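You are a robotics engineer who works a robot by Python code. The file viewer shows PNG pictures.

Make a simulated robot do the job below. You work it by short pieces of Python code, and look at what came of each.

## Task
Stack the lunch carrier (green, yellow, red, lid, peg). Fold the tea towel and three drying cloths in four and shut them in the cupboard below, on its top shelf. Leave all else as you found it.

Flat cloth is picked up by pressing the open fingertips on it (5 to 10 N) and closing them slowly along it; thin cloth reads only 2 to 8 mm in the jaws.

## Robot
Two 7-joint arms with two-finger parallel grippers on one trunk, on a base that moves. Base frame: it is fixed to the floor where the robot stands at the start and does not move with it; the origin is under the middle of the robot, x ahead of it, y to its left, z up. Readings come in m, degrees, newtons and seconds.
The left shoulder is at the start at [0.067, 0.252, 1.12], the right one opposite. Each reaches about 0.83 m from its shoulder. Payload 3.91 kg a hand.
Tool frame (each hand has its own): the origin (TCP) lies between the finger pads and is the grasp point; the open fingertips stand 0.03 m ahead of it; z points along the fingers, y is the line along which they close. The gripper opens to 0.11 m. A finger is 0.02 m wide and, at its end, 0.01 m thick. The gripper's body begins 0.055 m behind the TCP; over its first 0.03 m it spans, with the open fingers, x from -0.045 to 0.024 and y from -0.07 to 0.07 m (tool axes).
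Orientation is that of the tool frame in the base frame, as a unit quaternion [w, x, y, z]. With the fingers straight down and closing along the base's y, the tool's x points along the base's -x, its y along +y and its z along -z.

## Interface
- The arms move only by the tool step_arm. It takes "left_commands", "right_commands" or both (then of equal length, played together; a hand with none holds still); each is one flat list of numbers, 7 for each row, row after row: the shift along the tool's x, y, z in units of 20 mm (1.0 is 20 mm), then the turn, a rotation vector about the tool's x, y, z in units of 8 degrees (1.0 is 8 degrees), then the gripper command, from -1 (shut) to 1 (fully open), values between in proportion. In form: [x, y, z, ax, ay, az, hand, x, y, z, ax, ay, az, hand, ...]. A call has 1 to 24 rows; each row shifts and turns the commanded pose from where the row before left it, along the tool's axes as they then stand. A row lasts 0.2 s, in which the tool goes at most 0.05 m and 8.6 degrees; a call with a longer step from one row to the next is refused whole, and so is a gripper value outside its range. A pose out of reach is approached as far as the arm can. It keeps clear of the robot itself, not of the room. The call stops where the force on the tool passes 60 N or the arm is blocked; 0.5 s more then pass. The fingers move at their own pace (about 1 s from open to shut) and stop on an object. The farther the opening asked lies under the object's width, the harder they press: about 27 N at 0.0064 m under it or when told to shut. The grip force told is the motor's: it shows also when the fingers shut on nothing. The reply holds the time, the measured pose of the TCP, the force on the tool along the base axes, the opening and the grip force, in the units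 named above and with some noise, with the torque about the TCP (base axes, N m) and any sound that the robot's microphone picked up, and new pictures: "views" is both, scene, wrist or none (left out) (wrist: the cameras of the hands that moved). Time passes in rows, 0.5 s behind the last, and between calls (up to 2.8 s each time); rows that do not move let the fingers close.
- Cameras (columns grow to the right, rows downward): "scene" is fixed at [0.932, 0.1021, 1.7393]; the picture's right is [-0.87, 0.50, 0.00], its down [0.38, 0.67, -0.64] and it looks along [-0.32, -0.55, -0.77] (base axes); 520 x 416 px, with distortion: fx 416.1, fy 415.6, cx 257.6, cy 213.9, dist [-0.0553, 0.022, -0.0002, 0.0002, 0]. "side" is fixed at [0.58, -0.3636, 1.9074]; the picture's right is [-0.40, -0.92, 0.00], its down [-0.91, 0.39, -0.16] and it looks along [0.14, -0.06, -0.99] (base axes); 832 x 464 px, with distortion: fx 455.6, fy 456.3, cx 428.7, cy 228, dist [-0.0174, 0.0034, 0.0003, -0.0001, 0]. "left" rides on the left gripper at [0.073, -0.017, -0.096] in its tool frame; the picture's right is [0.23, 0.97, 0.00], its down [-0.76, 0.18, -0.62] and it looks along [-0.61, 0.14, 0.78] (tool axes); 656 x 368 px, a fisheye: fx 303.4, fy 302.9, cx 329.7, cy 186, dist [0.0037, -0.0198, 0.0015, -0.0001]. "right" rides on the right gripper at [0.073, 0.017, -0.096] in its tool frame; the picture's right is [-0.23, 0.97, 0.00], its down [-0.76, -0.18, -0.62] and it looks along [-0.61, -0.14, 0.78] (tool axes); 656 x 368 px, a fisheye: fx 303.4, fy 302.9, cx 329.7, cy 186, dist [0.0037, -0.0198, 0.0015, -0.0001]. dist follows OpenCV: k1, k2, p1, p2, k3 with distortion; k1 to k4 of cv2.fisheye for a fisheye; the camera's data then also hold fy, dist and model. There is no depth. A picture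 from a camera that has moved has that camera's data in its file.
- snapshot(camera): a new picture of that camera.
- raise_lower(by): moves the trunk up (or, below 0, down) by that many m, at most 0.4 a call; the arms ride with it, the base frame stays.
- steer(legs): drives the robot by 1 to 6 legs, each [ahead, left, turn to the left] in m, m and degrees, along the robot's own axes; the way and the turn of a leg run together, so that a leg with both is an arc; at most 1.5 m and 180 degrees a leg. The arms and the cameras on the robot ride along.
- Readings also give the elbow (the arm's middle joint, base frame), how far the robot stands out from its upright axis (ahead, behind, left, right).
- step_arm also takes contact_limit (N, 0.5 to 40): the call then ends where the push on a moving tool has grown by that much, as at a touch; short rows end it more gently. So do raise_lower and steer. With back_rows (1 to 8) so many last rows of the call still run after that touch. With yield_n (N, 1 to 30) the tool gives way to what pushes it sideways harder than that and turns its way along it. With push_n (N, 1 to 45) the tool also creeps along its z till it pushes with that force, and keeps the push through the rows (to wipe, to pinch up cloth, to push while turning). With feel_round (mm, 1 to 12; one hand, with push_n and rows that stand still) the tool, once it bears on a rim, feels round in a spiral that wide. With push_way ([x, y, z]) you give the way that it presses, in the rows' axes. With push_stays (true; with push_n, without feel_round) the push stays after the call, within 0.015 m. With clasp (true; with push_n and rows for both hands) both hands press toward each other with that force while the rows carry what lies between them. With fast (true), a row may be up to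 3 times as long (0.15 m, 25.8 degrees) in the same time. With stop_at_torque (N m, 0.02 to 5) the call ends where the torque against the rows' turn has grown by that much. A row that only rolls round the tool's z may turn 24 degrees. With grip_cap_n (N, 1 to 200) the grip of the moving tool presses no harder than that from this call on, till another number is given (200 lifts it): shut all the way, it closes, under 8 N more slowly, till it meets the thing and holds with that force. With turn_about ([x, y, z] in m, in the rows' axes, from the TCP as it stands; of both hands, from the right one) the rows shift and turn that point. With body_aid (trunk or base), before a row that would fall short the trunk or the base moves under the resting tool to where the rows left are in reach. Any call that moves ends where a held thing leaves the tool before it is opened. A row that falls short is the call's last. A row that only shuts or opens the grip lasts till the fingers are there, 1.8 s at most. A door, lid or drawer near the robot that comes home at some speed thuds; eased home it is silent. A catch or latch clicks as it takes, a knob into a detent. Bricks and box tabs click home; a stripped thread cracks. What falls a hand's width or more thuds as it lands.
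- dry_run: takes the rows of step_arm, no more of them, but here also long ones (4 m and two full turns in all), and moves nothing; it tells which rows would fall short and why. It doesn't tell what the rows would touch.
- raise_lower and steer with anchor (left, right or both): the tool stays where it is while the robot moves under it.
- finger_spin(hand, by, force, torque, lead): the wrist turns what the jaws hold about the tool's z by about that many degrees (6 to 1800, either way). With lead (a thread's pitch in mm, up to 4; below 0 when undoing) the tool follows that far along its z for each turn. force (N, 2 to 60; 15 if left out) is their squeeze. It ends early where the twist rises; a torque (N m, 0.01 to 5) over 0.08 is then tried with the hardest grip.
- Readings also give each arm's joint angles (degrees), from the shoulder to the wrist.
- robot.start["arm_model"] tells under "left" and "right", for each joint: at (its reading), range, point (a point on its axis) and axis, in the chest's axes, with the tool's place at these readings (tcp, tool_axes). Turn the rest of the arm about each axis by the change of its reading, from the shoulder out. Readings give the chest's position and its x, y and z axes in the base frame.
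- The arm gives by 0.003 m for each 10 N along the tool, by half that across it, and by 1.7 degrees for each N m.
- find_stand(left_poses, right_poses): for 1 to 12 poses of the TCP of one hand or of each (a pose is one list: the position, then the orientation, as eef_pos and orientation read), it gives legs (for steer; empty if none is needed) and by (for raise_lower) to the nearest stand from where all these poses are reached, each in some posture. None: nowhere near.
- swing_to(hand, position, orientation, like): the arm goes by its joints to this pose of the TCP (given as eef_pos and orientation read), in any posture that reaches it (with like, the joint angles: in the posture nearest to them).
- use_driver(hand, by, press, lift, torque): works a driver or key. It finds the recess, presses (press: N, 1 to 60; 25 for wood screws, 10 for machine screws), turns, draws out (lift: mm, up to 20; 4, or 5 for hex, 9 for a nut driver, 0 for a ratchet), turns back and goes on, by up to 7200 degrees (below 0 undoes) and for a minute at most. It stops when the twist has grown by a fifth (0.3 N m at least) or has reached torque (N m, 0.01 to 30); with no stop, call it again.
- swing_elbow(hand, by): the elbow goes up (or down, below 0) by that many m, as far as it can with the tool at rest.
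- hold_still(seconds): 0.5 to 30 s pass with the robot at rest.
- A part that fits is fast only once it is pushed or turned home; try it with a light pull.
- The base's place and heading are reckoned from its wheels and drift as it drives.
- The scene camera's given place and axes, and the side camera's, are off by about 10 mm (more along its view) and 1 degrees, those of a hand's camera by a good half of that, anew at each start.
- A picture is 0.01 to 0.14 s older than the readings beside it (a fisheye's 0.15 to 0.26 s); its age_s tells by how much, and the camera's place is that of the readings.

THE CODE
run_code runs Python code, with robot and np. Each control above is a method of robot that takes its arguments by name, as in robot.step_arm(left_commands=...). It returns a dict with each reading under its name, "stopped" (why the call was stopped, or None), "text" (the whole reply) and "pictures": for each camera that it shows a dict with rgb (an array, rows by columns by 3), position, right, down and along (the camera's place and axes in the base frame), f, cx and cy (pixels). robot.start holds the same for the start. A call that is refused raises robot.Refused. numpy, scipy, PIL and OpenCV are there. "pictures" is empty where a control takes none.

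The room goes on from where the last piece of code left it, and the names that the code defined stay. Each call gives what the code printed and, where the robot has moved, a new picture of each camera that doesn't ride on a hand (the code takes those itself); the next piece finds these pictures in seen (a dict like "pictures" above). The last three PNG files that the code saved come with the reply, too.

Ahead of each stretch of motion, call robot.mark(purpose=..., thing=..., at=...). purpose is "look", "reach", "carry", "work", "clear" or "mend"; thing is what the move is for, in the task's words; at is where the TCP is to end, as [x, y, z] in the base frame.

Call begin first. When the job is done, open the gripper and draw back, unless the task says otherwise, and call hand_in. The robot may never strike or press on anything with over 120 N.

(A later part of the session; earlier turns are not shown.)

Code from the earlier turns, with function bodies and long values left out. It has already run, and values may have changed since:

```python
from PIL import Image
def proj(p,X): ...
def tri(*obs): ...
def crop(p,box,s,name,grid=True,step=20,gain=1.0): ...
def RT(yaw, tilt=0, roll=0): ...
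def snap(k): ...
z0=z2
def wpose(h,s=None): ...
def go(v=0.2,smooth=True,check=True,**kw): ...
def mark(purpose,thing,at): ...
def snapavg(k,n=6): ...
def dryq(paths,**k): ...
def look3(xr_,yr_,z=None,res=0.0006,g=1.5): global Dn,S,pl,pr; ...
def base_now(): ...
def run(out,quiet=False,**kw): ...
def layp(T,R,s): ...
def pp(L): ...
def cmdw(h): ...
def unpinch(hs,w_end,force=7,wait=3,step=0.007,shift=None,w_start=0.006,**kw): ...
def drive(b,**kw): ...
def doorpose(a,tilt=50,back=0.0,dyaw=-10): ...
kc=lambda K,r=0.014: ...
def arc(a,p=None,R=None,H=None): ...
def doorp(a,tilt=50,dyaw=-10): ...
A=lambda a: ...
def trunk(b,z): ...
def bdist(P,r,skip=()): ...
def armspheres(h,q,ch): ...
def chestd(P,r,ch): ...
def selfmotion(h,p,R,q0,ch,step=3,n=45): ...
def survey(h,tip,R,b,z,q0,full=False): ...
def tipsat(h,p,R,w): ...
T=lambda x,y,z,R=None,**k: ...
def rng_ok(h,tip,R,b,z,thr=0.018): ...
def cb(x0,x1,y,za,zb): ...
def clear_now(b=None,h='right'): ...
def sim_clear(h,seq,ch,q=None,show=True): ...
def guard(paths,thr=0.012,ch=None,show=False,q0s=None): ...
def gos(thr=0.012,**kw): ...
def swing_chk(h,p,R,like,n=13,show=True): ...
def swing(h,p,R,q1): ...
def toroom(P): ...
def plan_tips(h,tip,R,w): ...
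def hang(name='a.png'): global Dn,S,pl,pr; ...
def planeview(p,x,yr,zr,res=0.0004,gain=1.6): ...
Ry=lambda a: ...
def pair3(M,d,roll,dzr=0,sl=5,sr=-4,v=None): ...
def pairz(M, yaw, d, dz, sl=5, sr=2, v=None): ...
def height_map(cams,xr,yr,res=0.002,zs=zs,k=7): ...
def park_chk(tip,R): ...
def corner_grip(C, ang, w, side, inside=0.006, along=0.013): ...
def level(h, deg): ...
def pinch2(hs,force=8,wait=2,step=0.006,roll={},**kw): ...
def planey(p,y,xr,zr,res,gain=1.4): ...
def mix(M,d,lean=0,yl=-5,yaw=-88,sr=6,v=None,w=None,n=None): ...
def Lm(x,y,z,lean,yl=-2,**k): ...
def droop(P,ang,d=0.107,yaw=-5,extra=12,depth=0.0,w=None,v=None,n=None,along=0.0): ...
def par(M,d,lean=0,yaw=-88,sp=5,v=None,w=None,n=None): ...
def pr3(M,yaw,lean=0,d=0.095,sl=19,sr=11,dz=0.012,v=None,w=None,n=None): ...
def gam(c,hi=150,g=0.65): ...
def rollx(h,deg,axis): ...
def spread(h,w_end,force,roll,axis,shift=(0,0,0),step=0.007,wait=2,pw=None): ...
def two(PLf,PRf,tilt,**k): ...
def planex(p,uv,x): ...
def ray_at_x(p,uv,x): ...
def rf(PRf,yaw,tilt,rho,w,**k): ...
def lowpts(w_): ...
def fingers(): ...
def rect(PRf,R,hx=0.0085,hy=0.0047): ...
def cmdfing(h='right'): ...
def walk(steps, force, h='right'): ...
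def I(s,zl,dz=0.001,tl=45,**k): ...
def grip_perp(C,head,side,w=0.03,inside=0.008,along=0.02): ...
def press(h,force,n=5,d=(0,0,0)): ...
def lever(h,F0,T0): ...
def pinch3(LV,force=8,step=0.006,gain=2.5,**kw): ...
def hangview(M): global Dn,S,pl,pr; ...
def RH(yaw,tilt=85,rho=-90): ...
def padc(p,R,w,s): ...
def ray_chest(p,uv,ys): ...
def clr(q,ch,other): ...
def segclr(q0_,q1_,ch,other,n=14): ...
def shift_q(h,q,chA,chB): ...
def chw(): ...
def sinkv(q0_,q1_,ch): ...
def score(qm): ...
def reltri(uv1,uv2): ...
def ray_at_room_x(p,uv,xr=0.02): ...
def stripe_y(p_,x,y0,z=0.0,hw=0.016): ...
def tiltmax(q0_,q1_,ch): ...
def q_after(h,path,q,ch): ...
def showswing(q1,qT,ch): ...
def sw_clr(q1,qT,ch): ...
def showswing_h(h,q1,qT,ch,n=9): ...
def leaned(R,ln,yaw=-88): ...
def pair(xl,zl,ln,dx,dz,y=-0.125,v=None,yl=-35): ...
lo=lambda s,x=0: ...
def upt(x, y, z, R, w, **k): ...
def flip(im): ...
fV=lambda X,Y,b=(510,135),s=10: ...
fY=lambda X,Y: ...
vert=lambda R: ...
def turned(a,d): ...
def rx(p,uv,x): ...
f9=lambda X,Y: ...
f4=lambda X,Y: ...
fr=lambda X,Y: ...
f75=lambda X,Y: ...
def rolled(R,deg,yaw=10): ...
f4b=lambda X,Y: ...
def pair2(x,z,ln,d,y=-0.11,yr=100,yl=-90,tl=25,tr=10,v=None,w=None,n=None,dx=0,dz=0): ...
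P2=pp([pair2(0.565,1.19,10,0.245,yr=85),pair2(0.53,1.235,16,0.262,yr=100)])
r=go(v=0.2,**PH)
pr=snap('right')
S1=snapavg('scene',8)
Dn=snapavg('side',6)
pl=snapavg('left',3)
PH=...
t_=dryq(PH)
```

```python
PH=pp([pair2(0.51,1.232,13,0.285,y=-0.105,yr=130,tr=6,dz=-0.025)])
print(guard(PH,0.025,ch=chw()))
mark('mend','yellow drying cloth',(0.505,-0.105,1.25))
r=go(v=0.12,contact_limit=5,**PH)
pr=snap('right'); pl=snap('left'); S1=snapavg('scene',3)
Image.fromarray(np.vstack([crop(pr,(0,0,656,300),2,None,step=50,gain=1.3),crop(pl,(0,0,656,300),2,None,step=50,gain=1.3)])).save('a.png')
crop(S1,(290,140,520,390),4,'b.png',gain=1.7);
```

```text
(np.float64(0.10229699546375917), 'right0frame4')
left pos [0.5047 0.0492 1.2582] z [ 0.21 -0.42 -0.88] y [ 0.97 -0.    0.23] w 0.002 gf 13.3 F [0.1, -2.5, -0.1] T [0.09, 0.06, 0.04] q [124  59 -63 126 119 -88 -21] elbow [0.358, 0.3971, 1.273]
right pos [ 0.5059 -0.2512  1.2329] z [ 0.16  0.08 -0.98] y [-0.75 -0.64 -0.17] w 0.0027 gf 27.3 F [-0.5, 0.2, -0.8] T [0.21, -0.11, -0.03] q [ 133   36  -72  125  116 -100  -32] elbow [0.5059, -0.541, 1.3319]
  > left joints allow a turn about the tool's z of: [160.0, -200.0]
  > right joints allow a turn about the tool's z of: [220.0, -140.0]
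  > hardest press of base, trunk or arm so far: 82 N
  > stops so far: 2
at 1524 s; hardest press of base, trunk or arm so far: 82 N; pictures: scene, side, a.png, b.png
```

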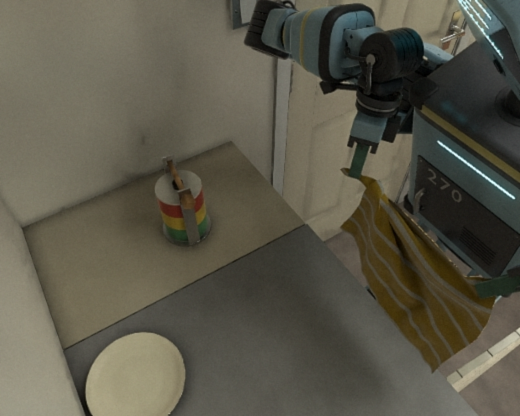

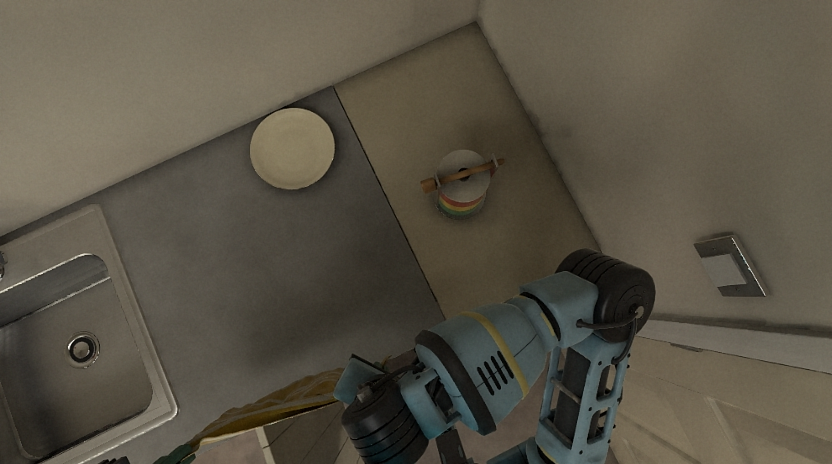

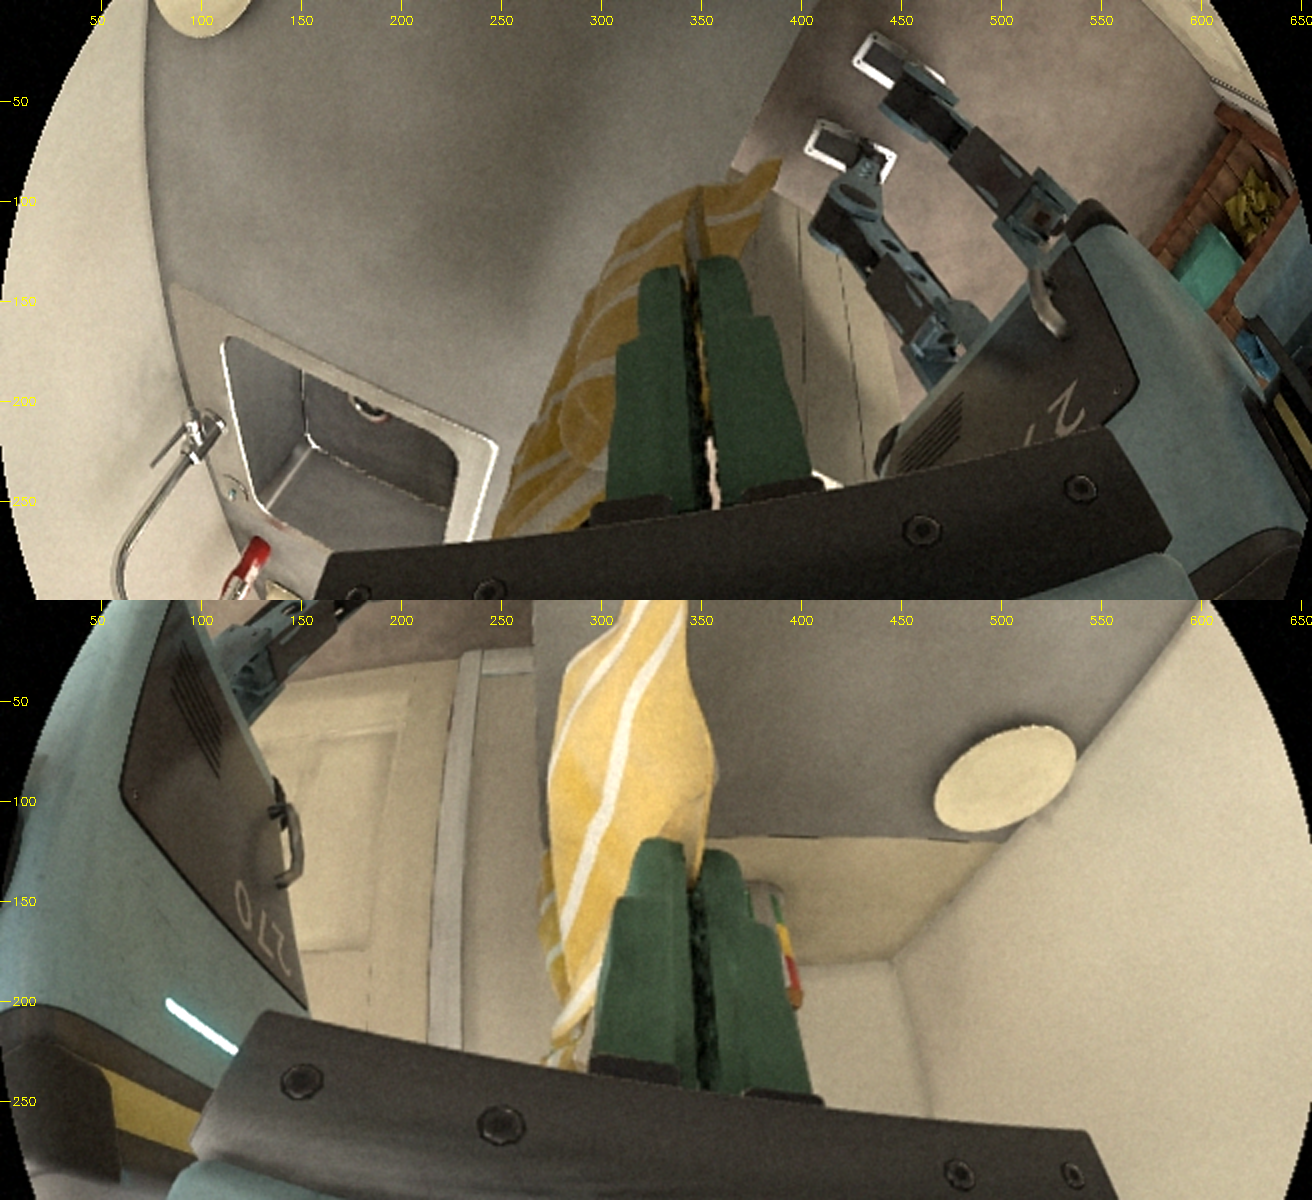

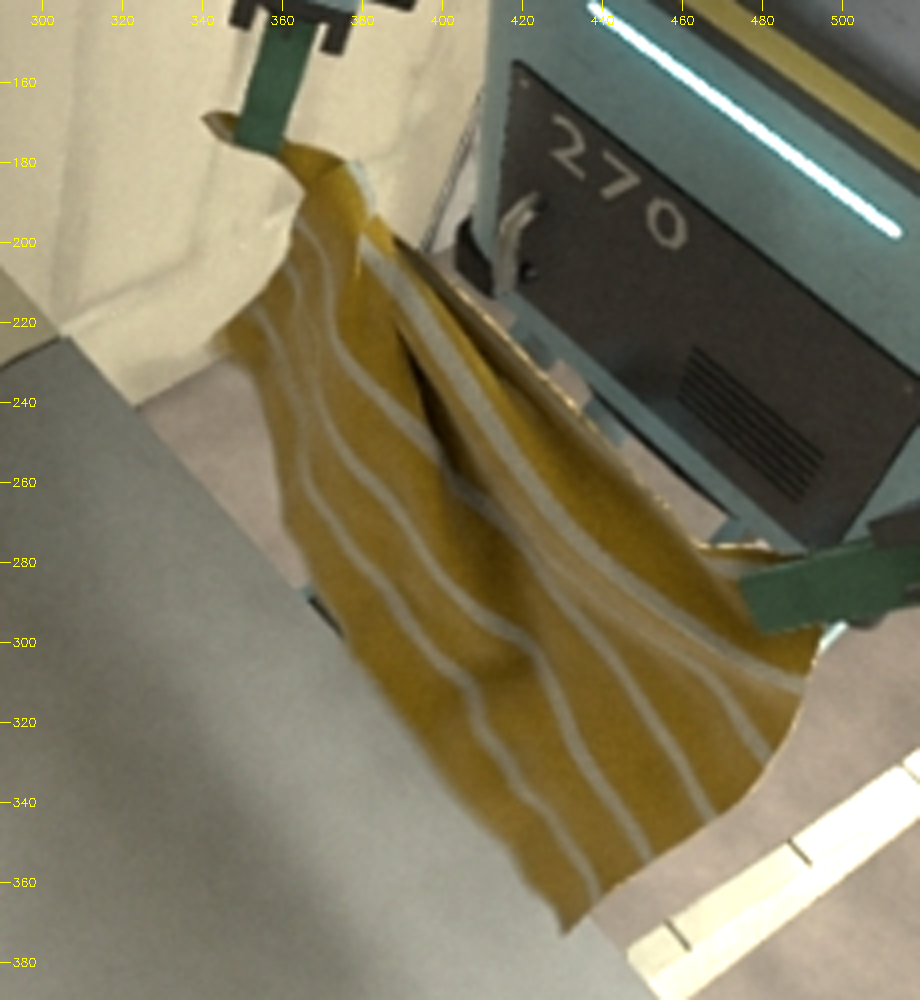

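```python
kw2=dict(y=-0.103,tr=0)
PH=pp([pair2(0.49,1.22,10,0.282,yr=65,dz=-0.025,**kw2),pair2(0.465,1.19,4,0.282,yr=0,dz=-0.025,**kw2),pair2(0.455,1.14,-4,0.282,yr=-58,dz=-0.025,**kw2)])
PH2=pp([pair2(0.452,1.07,-12,0.285,yr=-68,dz=-0.025,**kw2),pair2(0.465,1.01,-20,0.285,yr=-76,dz=-0.018,dx=-0.012,**kw2),pair2(0.54,0.972,-24,0.285,yr=-90,dz=-0.006,dx=-0.024,**kw2),pair2(0.66,0.945,-24,0.285,yr=-105,dx=-0.025,**kw2),pair2(0.765,0.928,-16,0.285,yr=-115,dx=-0.025,v=0.12,**kw2)])
allp={h:PH[h]+PH2[h] for h in PH}
print(guard(allp,0.025,ch=chw(),show=True)); t_=dryq(allp); print(t_); assert 'every row' in t_
mark('mend','yellow drying cloth',(0.455,-0.103,1.16))
r=go(v=0.15,**PH); assert not r['stopped']
pr=snap('right'); pl=snap('left'); S1=snapavg('scene',3)
Image.fromarray(np.vstack([crop(pr,(0,0,656,300),2,None,step=50,gain=1.3),crop(pl,(0,0,656,300),2,None,step=50,gain=1.3)])).save('a.png')
crop(S1,(320,160,520,400),4,'b.png',gain=1.7);
```

```text
left 0 [0.485 0.051 1.247] min 0.249 door0 [124  60 -63 128 122 -88 -19] elbow [0.35 0.38 1.27] err 0.000
   left 1 [0.463 0.051 1.217] min 0.249 door0 [121  63 -64 133 125 -87 -17] elbow [0.35 0.39 1.26] err 0.000
   left 2 [0.457 0.051 1.167] min 0.249 door0 [115  64 -68 135 124 -85 -18] elbow [0.34 0.39 1.24] err 0.000
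   left 3 [0.458 0.052 1.097] min 0.217 counter13 [106  65 -75 135 119 -81 -21] elbow [0.34 0.4  1.21] err 0.000
   left 4 [0.474 0.052 1.036] min 0.148 counter13 [ 99  62 -80 128 116 -80 -26] elbow [0.36 0.39 1.18] err 0.000
   left 5 [0.551 0.052 0.997] min 0.105 counter13 [ 96  51 -83 108 115 -84 -35] elbow [0.41 0.35 1.16] err 0.000
   left 6 [0.671 0.052 0.97 ] min 0.078 counter13 [ 97  35 -84  73 115 -91 -51] elbow [0.47 0.28 1.15] err 0.000
   left 7 [0.772 0.052 0.954] min 0.071 counter13 [ 99  16 -84  35 110 -93 -72] elbow [0.52 0.18 1.15] err 0.000
   right 0 [ 0.485 -0.244  1.225] min 0.110 frame4 [145  34 -84 127 120 -94  35] elbow [ 0.48 -0.55  1.38] err 0.000
   right 1 [ 0.463 -0.244  1.195] min 0.117 frame4 [153  34 -96 131 127 -82  97] elbow [ 0.46 -0.55  1.41] err 0.000
   right 2 [ 0.457 -0.244  1.145] min 0.121 frame4 [ 157   31 -111  133  131  -70  148] elbow [ 0.45 -0.54  1.42] err 0.000
   right 3 [ 0.458 -0.246  1.074] min 0.137 frame4 [ 149   28 -120  133  127  -62  156] elbow [ 0.49 -0.52  1.39] err 0.000
   right 4 [ 0.463 -0.246  1.02 ] min 0.135 counter13 [ 141   26 -125  129  126  -58  158] elbow [ 0.52 -0.51  1.36] err 0.000
   right 5 [ 0.528 -0.246  0.993] min 0.104 counter13 [ 135   24 -129  113  131  -63  157] elbow [ 0.54 -0.5   1.33] err 0.000
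   right 6 [ 0.647 -0.246  0.972] min 0.085 counter13 [ 127   17 -131   84  136  -74  154] elbow [ 0.56 -0.46  1.29] err 0.000
   right 7 [ 0.748 -0.246  0.957] min 0.073 peg8 [ 121    9 -132   58  135  -77  152] elbow [ 0.57 -0.41  1.26] err 0.000
(np.float64(0.07086810349129072), 'left7counter13')
every row is in reach
left pos [0.4577 0.0468 1.1669] z [-0.06 -0.43 -0.9 ] y [ 1.   -0.01 -0.06] w 0.002 gf 12.4 F [1.7, -15.1, -1.9] T [-0.2, 0.06, 0.0] q [115  64 -69 135 124 -83 -18] elbow [0.339, 0.413, 1.238]
right pos [ 0.4578 -0.2418  1.1429] z [-0.07  0.02 -1.  ] y [ 0.84  0.53 -0.05] w 0.0027 gf 27.1 F [-0.9, 13.0, 1.3] T [0.49, 0.03, 0.26] q [ 151   33 -105  133  127  -73  152] elbow [0.4709, -0.528, 1.3989]
  > left joints allow a turn about the tool's z of: [160.0, -200.0]
  > right joints allow a turn about the tool's z of: [30.0, -340.0]
  > hardest press of base, trunk or arm so far: 82 N
  > stops so far: 2
at 1532 s; hardest press of base, trunk or arm so far: 82 N; pictures: scene, side, a.png, b.png
```

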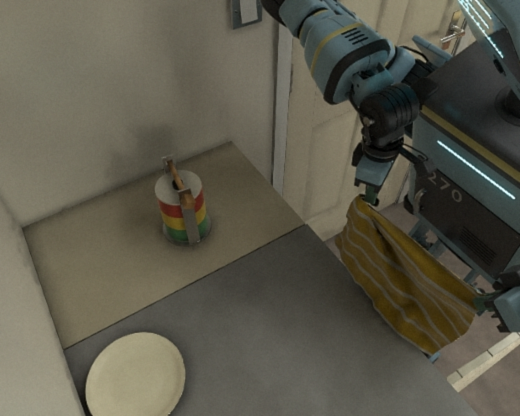

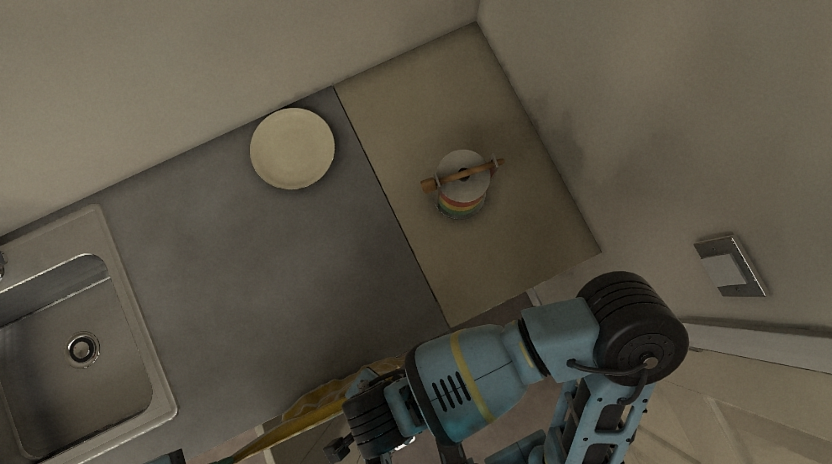

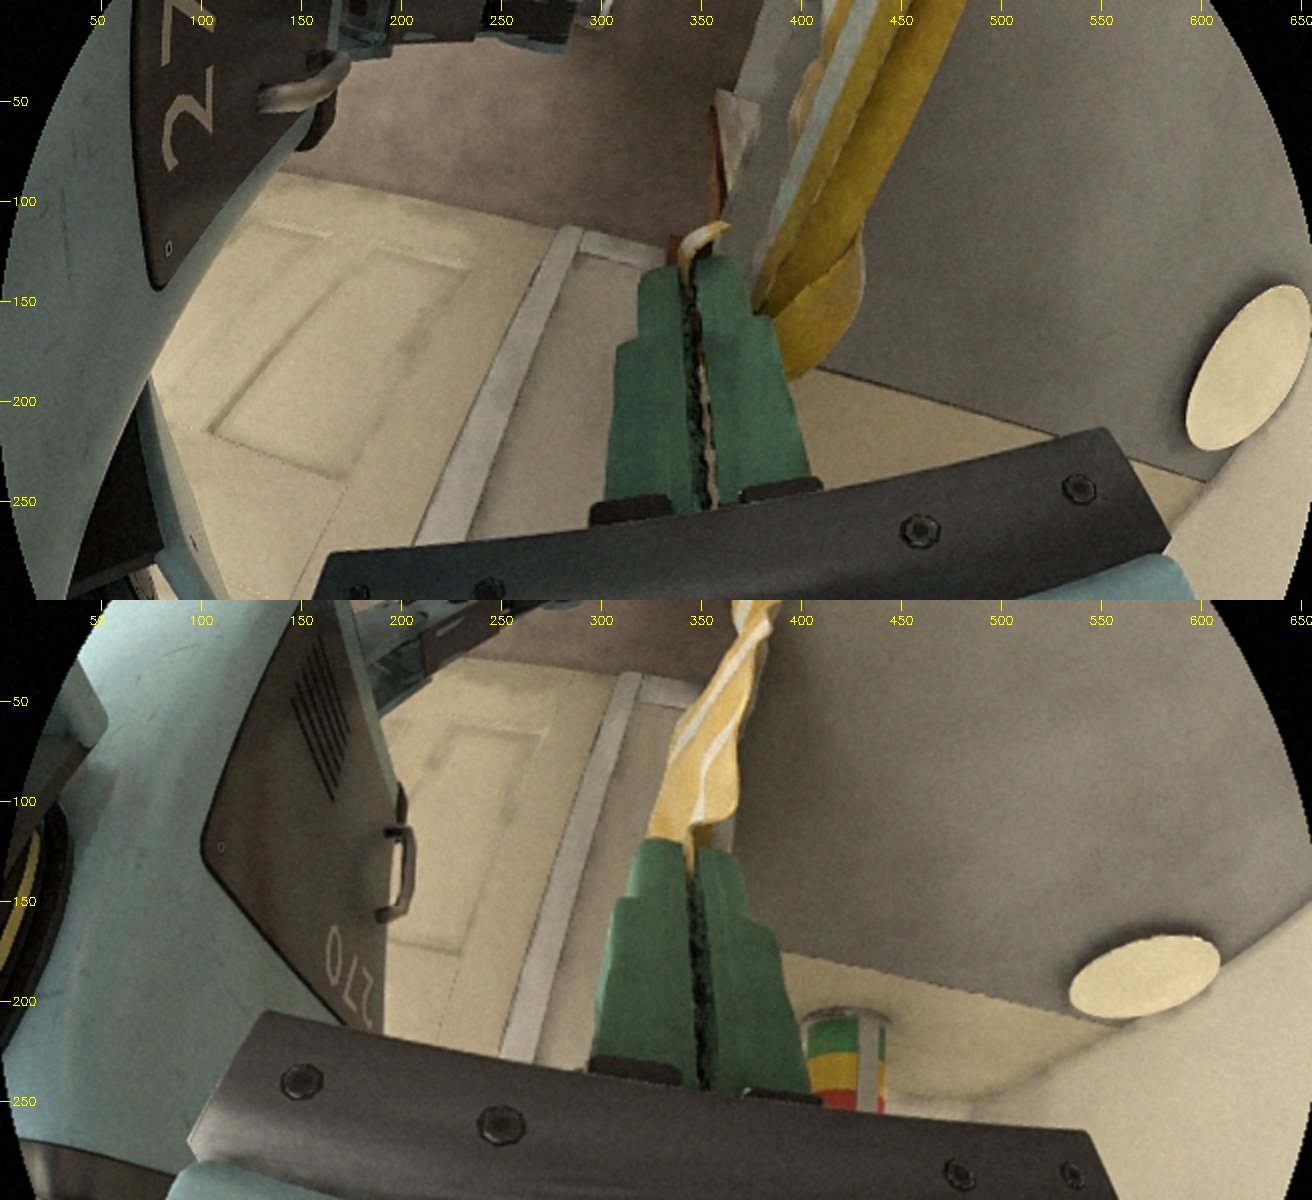

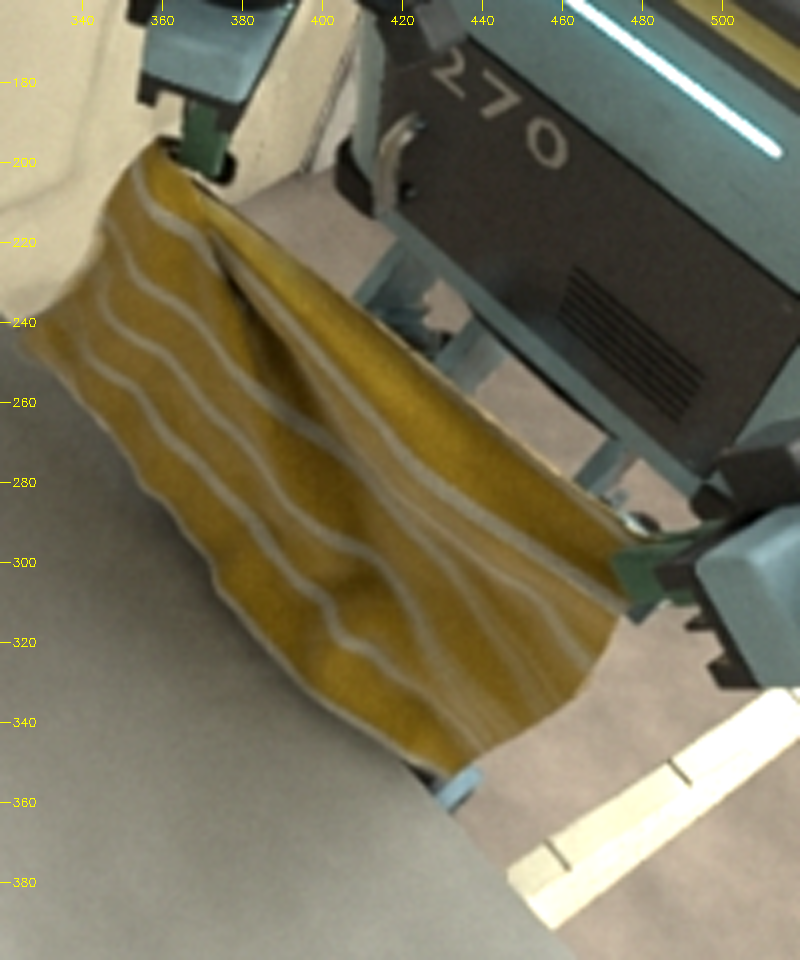

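```python
PH=pp([pair2(0.445,1.15,-4,0.264,yr=-62,dz=-0.015,**kw2),pair2(0.425,1.15,-4,0.262,yr=-66,dz=-0.015,**kw2)])
print(guard(PH,0.025,ch=chw(),show=True)); t_=dryq(PH); print(t_); assert 'every row' in t_
mark('mend','yellow drying cloth',(0.425,-0.103,1.17))
r=go(v=0.12,**PH); assert not r['stopped']
pr=snap('right'); pl=snap('left'); S1=snapavg('scene',3); Dn=snapavg('side',3)
Image.fromarray(np.vstack([crop(pr,(0,0,656,300),2,None,step=50,gain=1.3),crop(pl,(0,0,656,300),2,None,step=50,gain=1.3)])).save('a.png')
Image.fromarray(np.hstack([crop(S1,(320,160,520,400),4,None,gain=1.7),crop(Dn,(180,224,420,464),4,None,gain=1.8)])).save('b.png')
```

```text
left 0 [0.447 0.042 1.177] min 0.249 door0 [117  63 -68 136 126 -84 -15] elbow [0.35 0.39 1.25] err 0.000
   left 1 [0.427 0.041 1.177] min 0.249 door0 [118  64 -67 139 127 -83 -13] elbow [0.34 0.4  1.25] err 0.000
   right 0 [ 0.447 -0.235  1.165] min 0.126 frame4 [ 154   31 -103  132  131  -75  156] elbow [ 0.47 -0.54  1.42] err 0.000
   right 1 [ 0.427 -0.234  1.165] min 0.133 frame4 [ 156   30 -102  134  133  -73  163] elbow [ 0.46 -0.53  1.42] err 0.000
(np.float64(0.12627468114554635), 'right0frame4')
every row is in reach
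left pos [0.4274 0.0398 1.1765] z [-0.06 -0.42 -0.9 ] y [ 1.   -0.   -0.07] w 0.002 gf 12.9 F [0.5, -3.6, -0.7] T [0.05, 0.04, 0.0] q [118  64 -66 140 127 -83 -13] elbow [0.3361, 0.4131, 1.2451]
right pos [ 0.428  -0.2347  1.1613] z [-0.07  0.01 -1.  ] y [ 0.91  0.41 -0.06] w 0.0024 gf 27.1 F [-0.2, 1.7, 0.1] T [0.15, 0.01, 0.07] q [ 156   30 -103  134  133  -72  162] elbow [0.4549, -0.516, 1.425]
  > left joints allow a turn about the tool's z of: [180.0, -190.0]
  > right joints allow a turn about the tool's z of: [20.0, -40.0]
  > hardest press of base, trunk or arm so far: 82 N
  > stops so far: 2
at 1537 s; hardest press of base, trunk or arm so far: 82 N; pictures: scene, side, a.png, b.png
```

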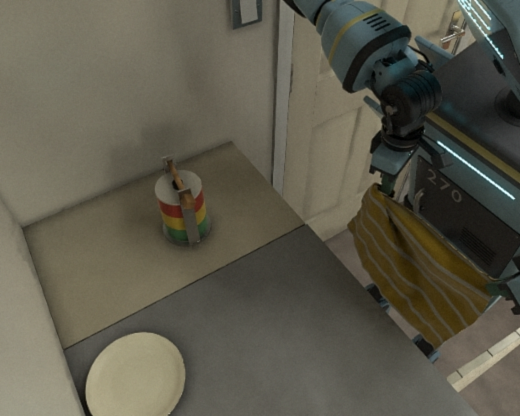

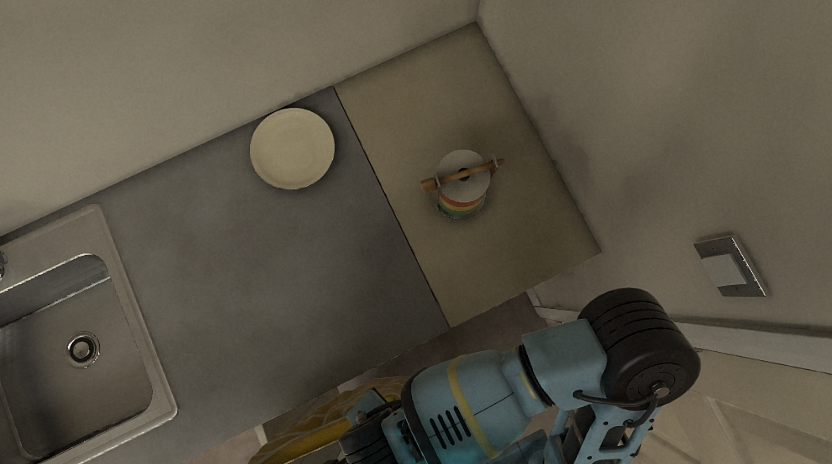

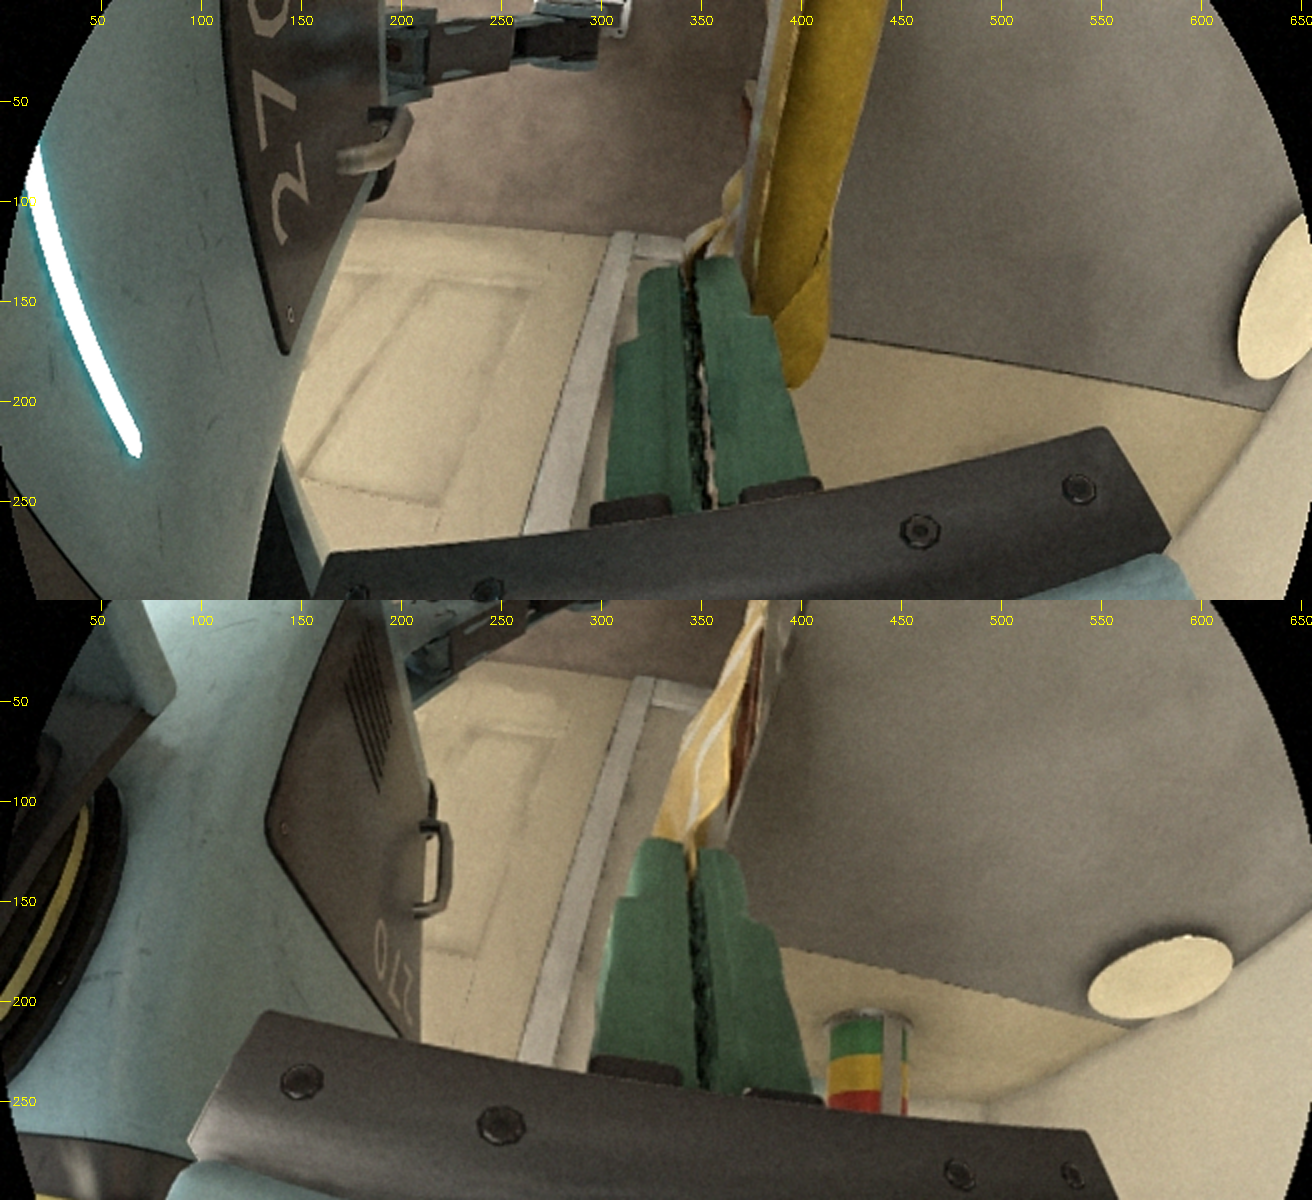

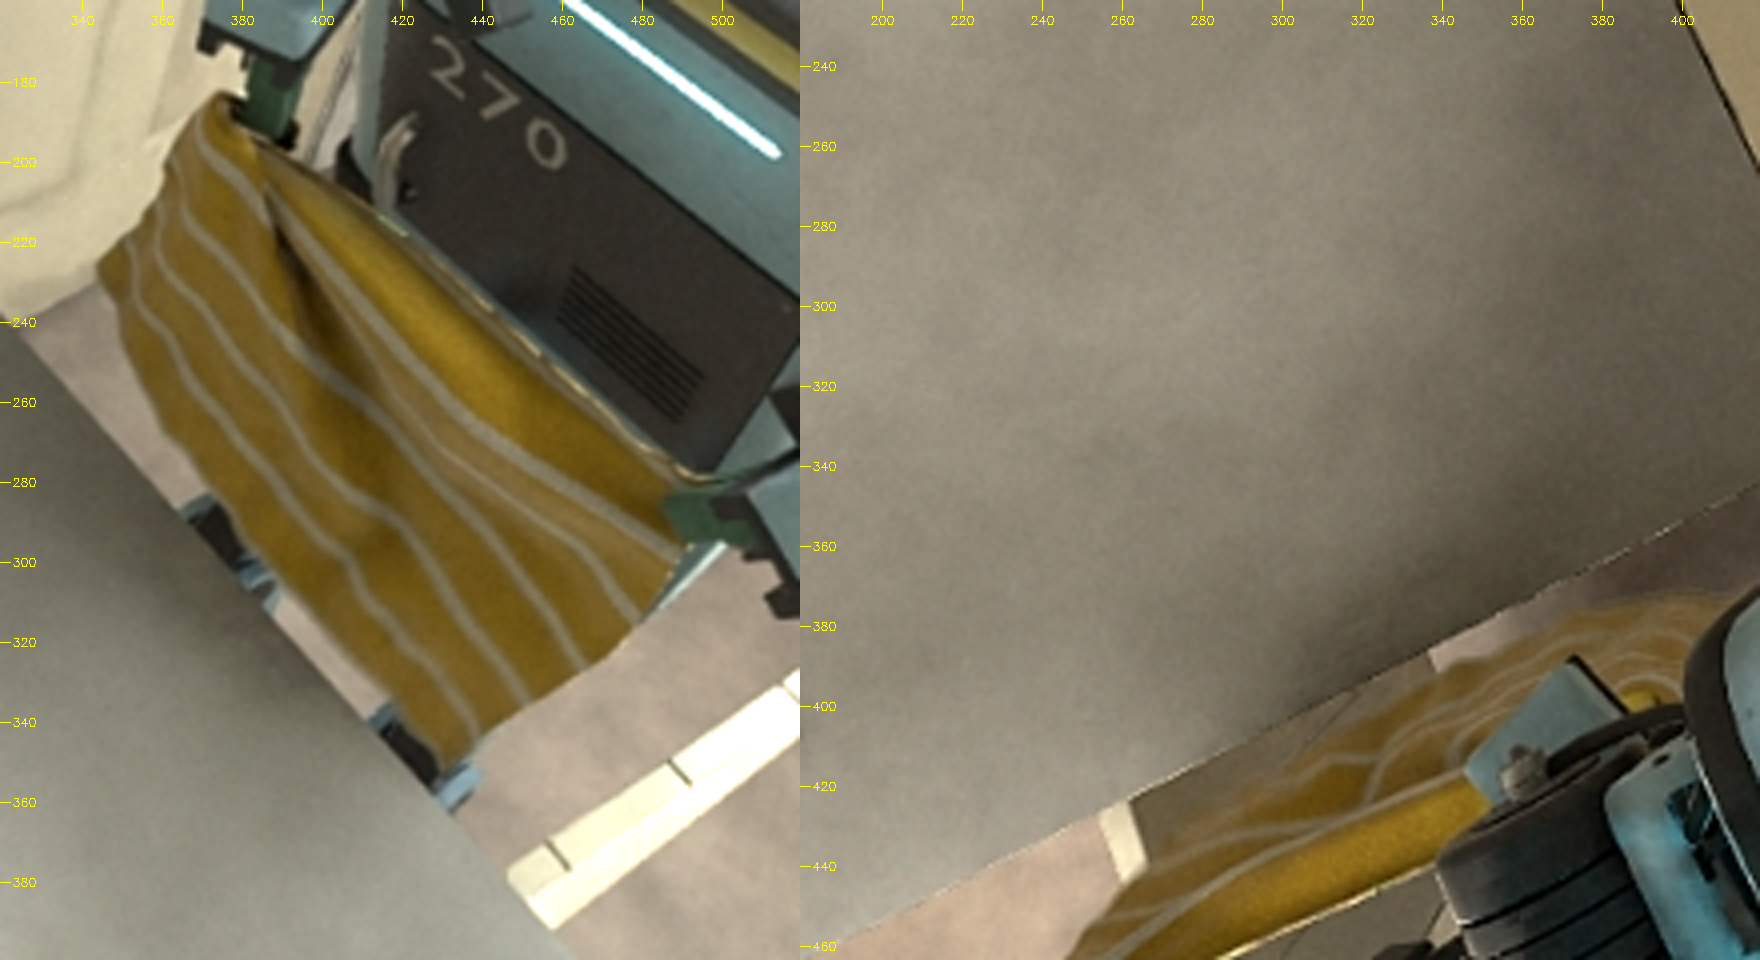

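```python
print(rx(S1,(344,226),0.44),rx(S1,(432,353),0.44))
PH2=pp([pair2(0.432,1.08,-10,0.256,yr=-66,dz=-0.035,**kw2),pair2(0.452,1.015,-18,0.256,yr=-68,dz=-0.03,dx=-0.015,**kw2),pair2(0.54,0.972,-22,0.256,yr=-72,dz=-0.008,dx=-0.034,**kw2),pair2(0.66,0.947,-22,0.256,yr=-76,dx=-0.036,**kw2),pair2(0.768,0.93,-16,0.256,yr=-80,dx=-0.036,dz=0.003,v=0.12,**kw2)])
print(guard(PH2,0.025,ch=chw(),show=True)); t_=dryq(PH2); print(t_); assert 'every row' in t_
mark('mend','yellow drying cloth',(0.76,-0.103,0.955))
r=go(v=0.17,**PH2); assert not r['stopped']
look3((0.46,0.86),(-0.32,0.12),z=z0+0.002,res=0.0007)
```

```text
[ 0.44  -0.307  0.946] [0.44  0.019 0.87 ]
   left 0 [0.437 0.038 1.107] min 0.229 counter13 [109  65 -74 140 119 -79 -16] elbow [0.35 0.4  1.21] err 0.000
   left 1 [0.46  0.038 1.041] min 0.155 counter13 [100  61 -81 132 114 -78 -22] elbow [0.36 0.39 1.18] err 0.000
   left 2 [0.55  0.038 0.997] min 0.107 counter13 [ 97  50 -84 110 114 -82 -33] elbow [0.41 0.35 1.16] err 0.000
   left 3 [0.67  0.038 0.972] min 0.082 counter13 [ 97  34 -84  76 114 -88 -49] elbow [0.47 0.28 1.15] err 0.000
   left 4 [0.775 0.038 0.956] min 0.073 counter13 [ 99  14 -84  34 110 -92 -72] elbow [0.52 0.17 1.16] err 0.000
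   right 0 [ 0.437 -0.231  1.075] min 0.144 frame4 [ 146   27 -113  136  122  -63  163] elbow [ 0.5  -0.51  1.38] err 0.000
   right 1 [ 0.446 -0.231  1.014] min 0.131 counter13 [ 136   25 -119  131  119  -60  160] elbow [ 0.53 -0.5   1.34] err 0.000
   right 2 [ 0.517 -0.231  0.992] min 0.105 counter13 [ 130   25 -121  115  123  -66  148] elbow [ 0.54 -0.5   1.3 ] err 0.000
   right 3 [ 0.635 -0.231  0.975] min 0.088 counter13 [ 123   20 -121   88  126  -76  134] elbow [ 0.56 -0.47  1.27] err 0.000
   right 4 [ 0.74  -0.231  0.962] min 0.077 peg7 [ 117   11 -121   60  125  -81  123] elbow [ 0.57 -0.42  1.24] err 0.000
(np.float64(0.07287044115178212), 'left4counter13')
every row is in reach
left pos [0.7762 0.0363 0.9565] z [-0.25 -0.42 -0.87] y [ 0.96 -0.   -0.28] w 0.002 gf 12.7 F [0.6, -3.3, -1.2] T [-0.01, 0.15, -0.05] q [ 99  13 -83  33 110 -93 -72] elbow [0.5171, 0.1879, 1.153]
right pos [ 0.7409 -0.2313  0.9587] z [-0.28  0.   -0.96] y [ 0.95  0.18 -0.27] w 0.0024 gf 26.4 F [0.7, 2.0, 0.7] T [0.09, 0.05, 0.06] q [ 117   12 -120   59  124  -82  123] elbow [0.569, -0.404, 1.236]
  > left joints allow a turn about the tool's z of: [100.0, -250.0]
  > right joints allow a turn about the tool's z of: [60.0, -300.0]
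  > hardest press of base, trunk or arm so far: 82 N
  > stops so far: 2
at 1544 s; hardest press of base, trunk or arm so far: 82 N; pictures: scene, side, a.png, b.png
```

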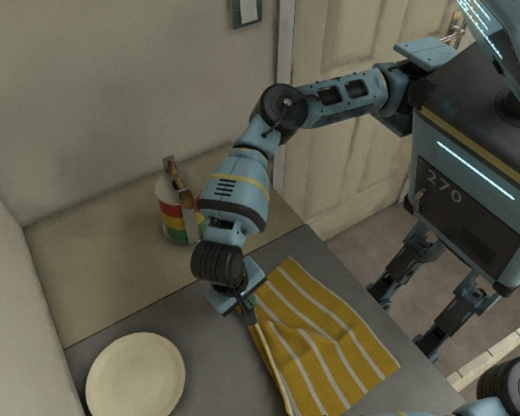

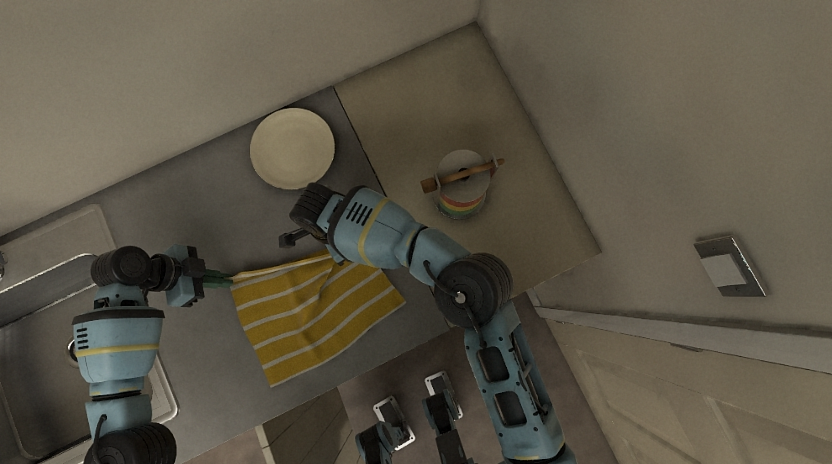

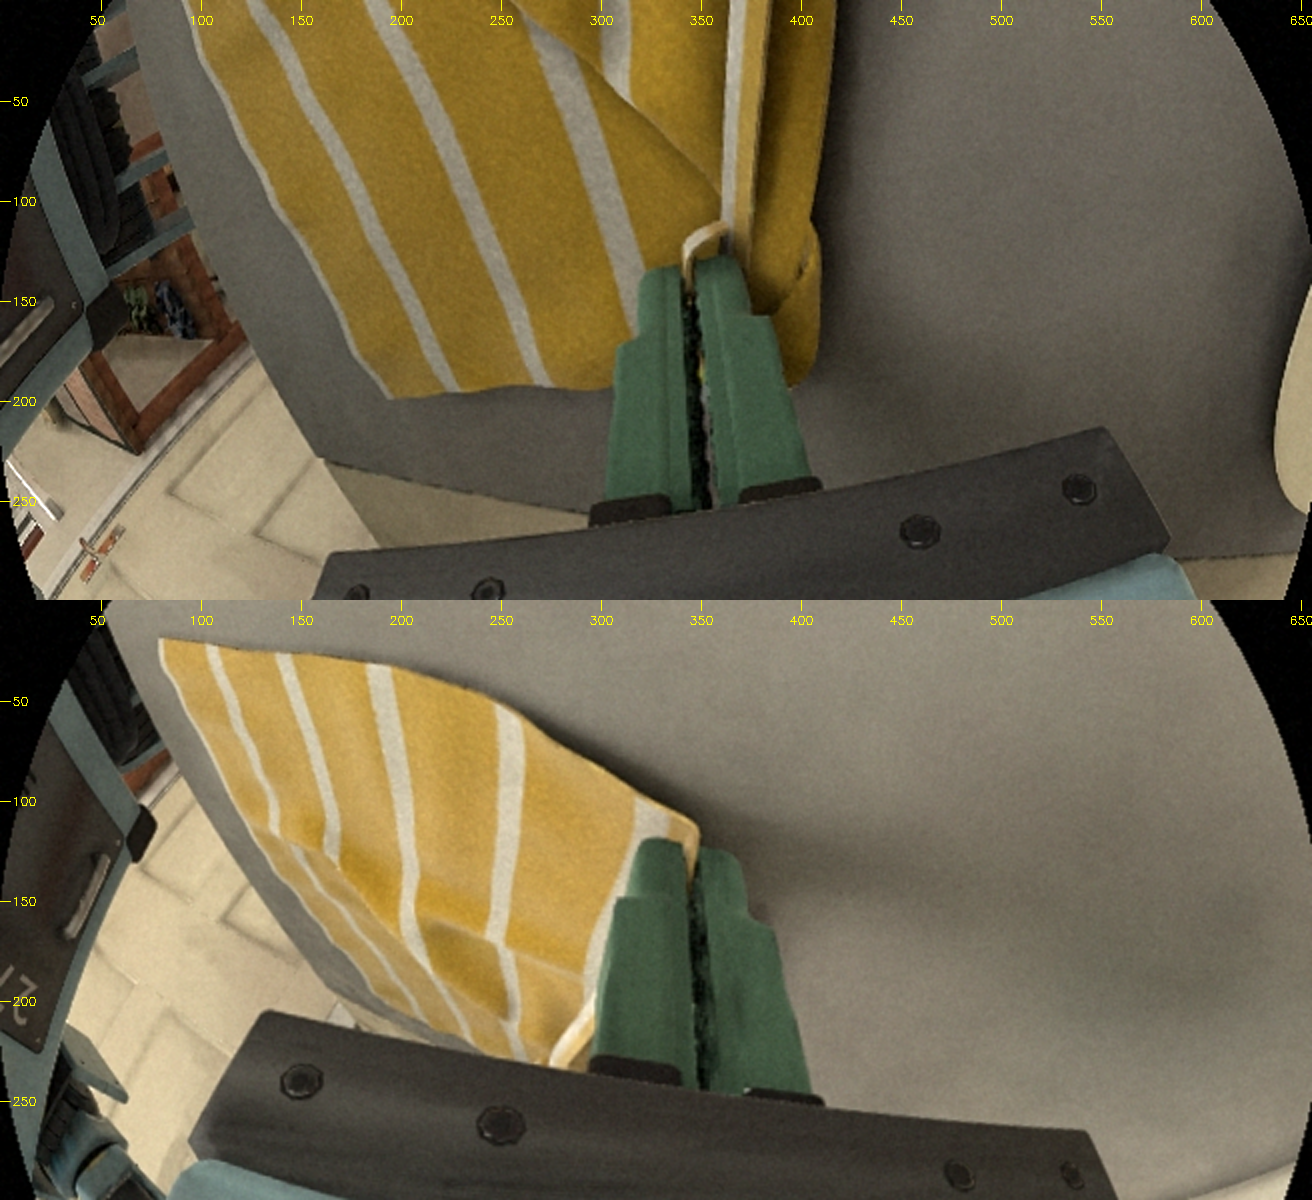

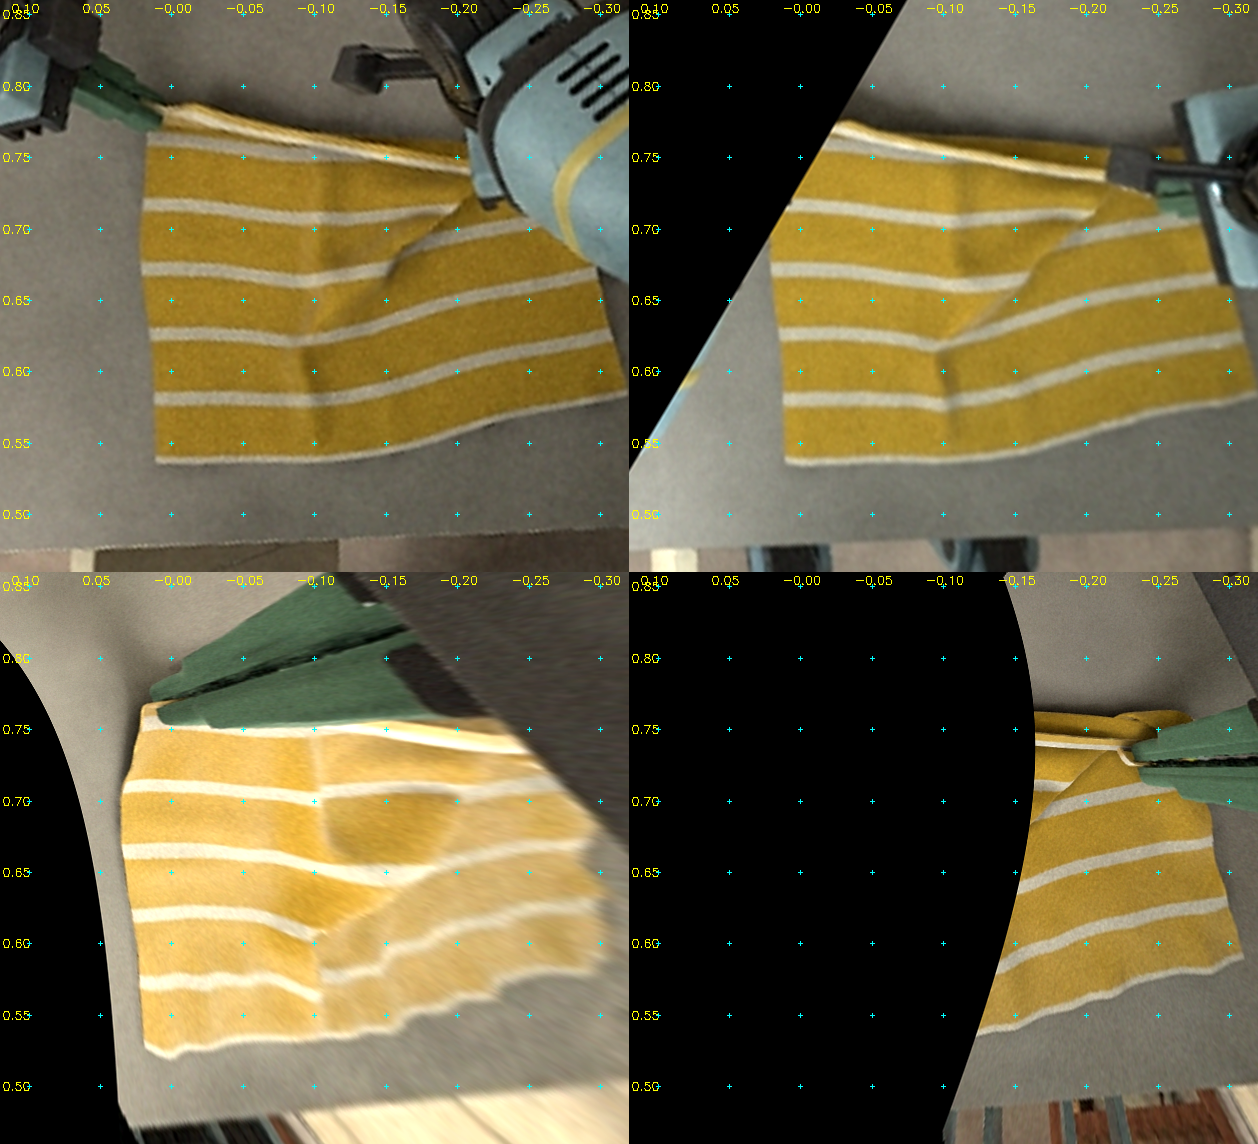

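```python
pr=snapavg('right',6); S=snapavg('scene',8)
crop(pr,(260,0,470,220),6,'a.png',step=20,gain=1.9)
crop(S,(215,270,325,400),9,'b.png',step=20,gain=1.9);
```

```text
at 1544 s; hardest press of base, trunk or arm so far: 82 N; pictures: a.png, b.png
```

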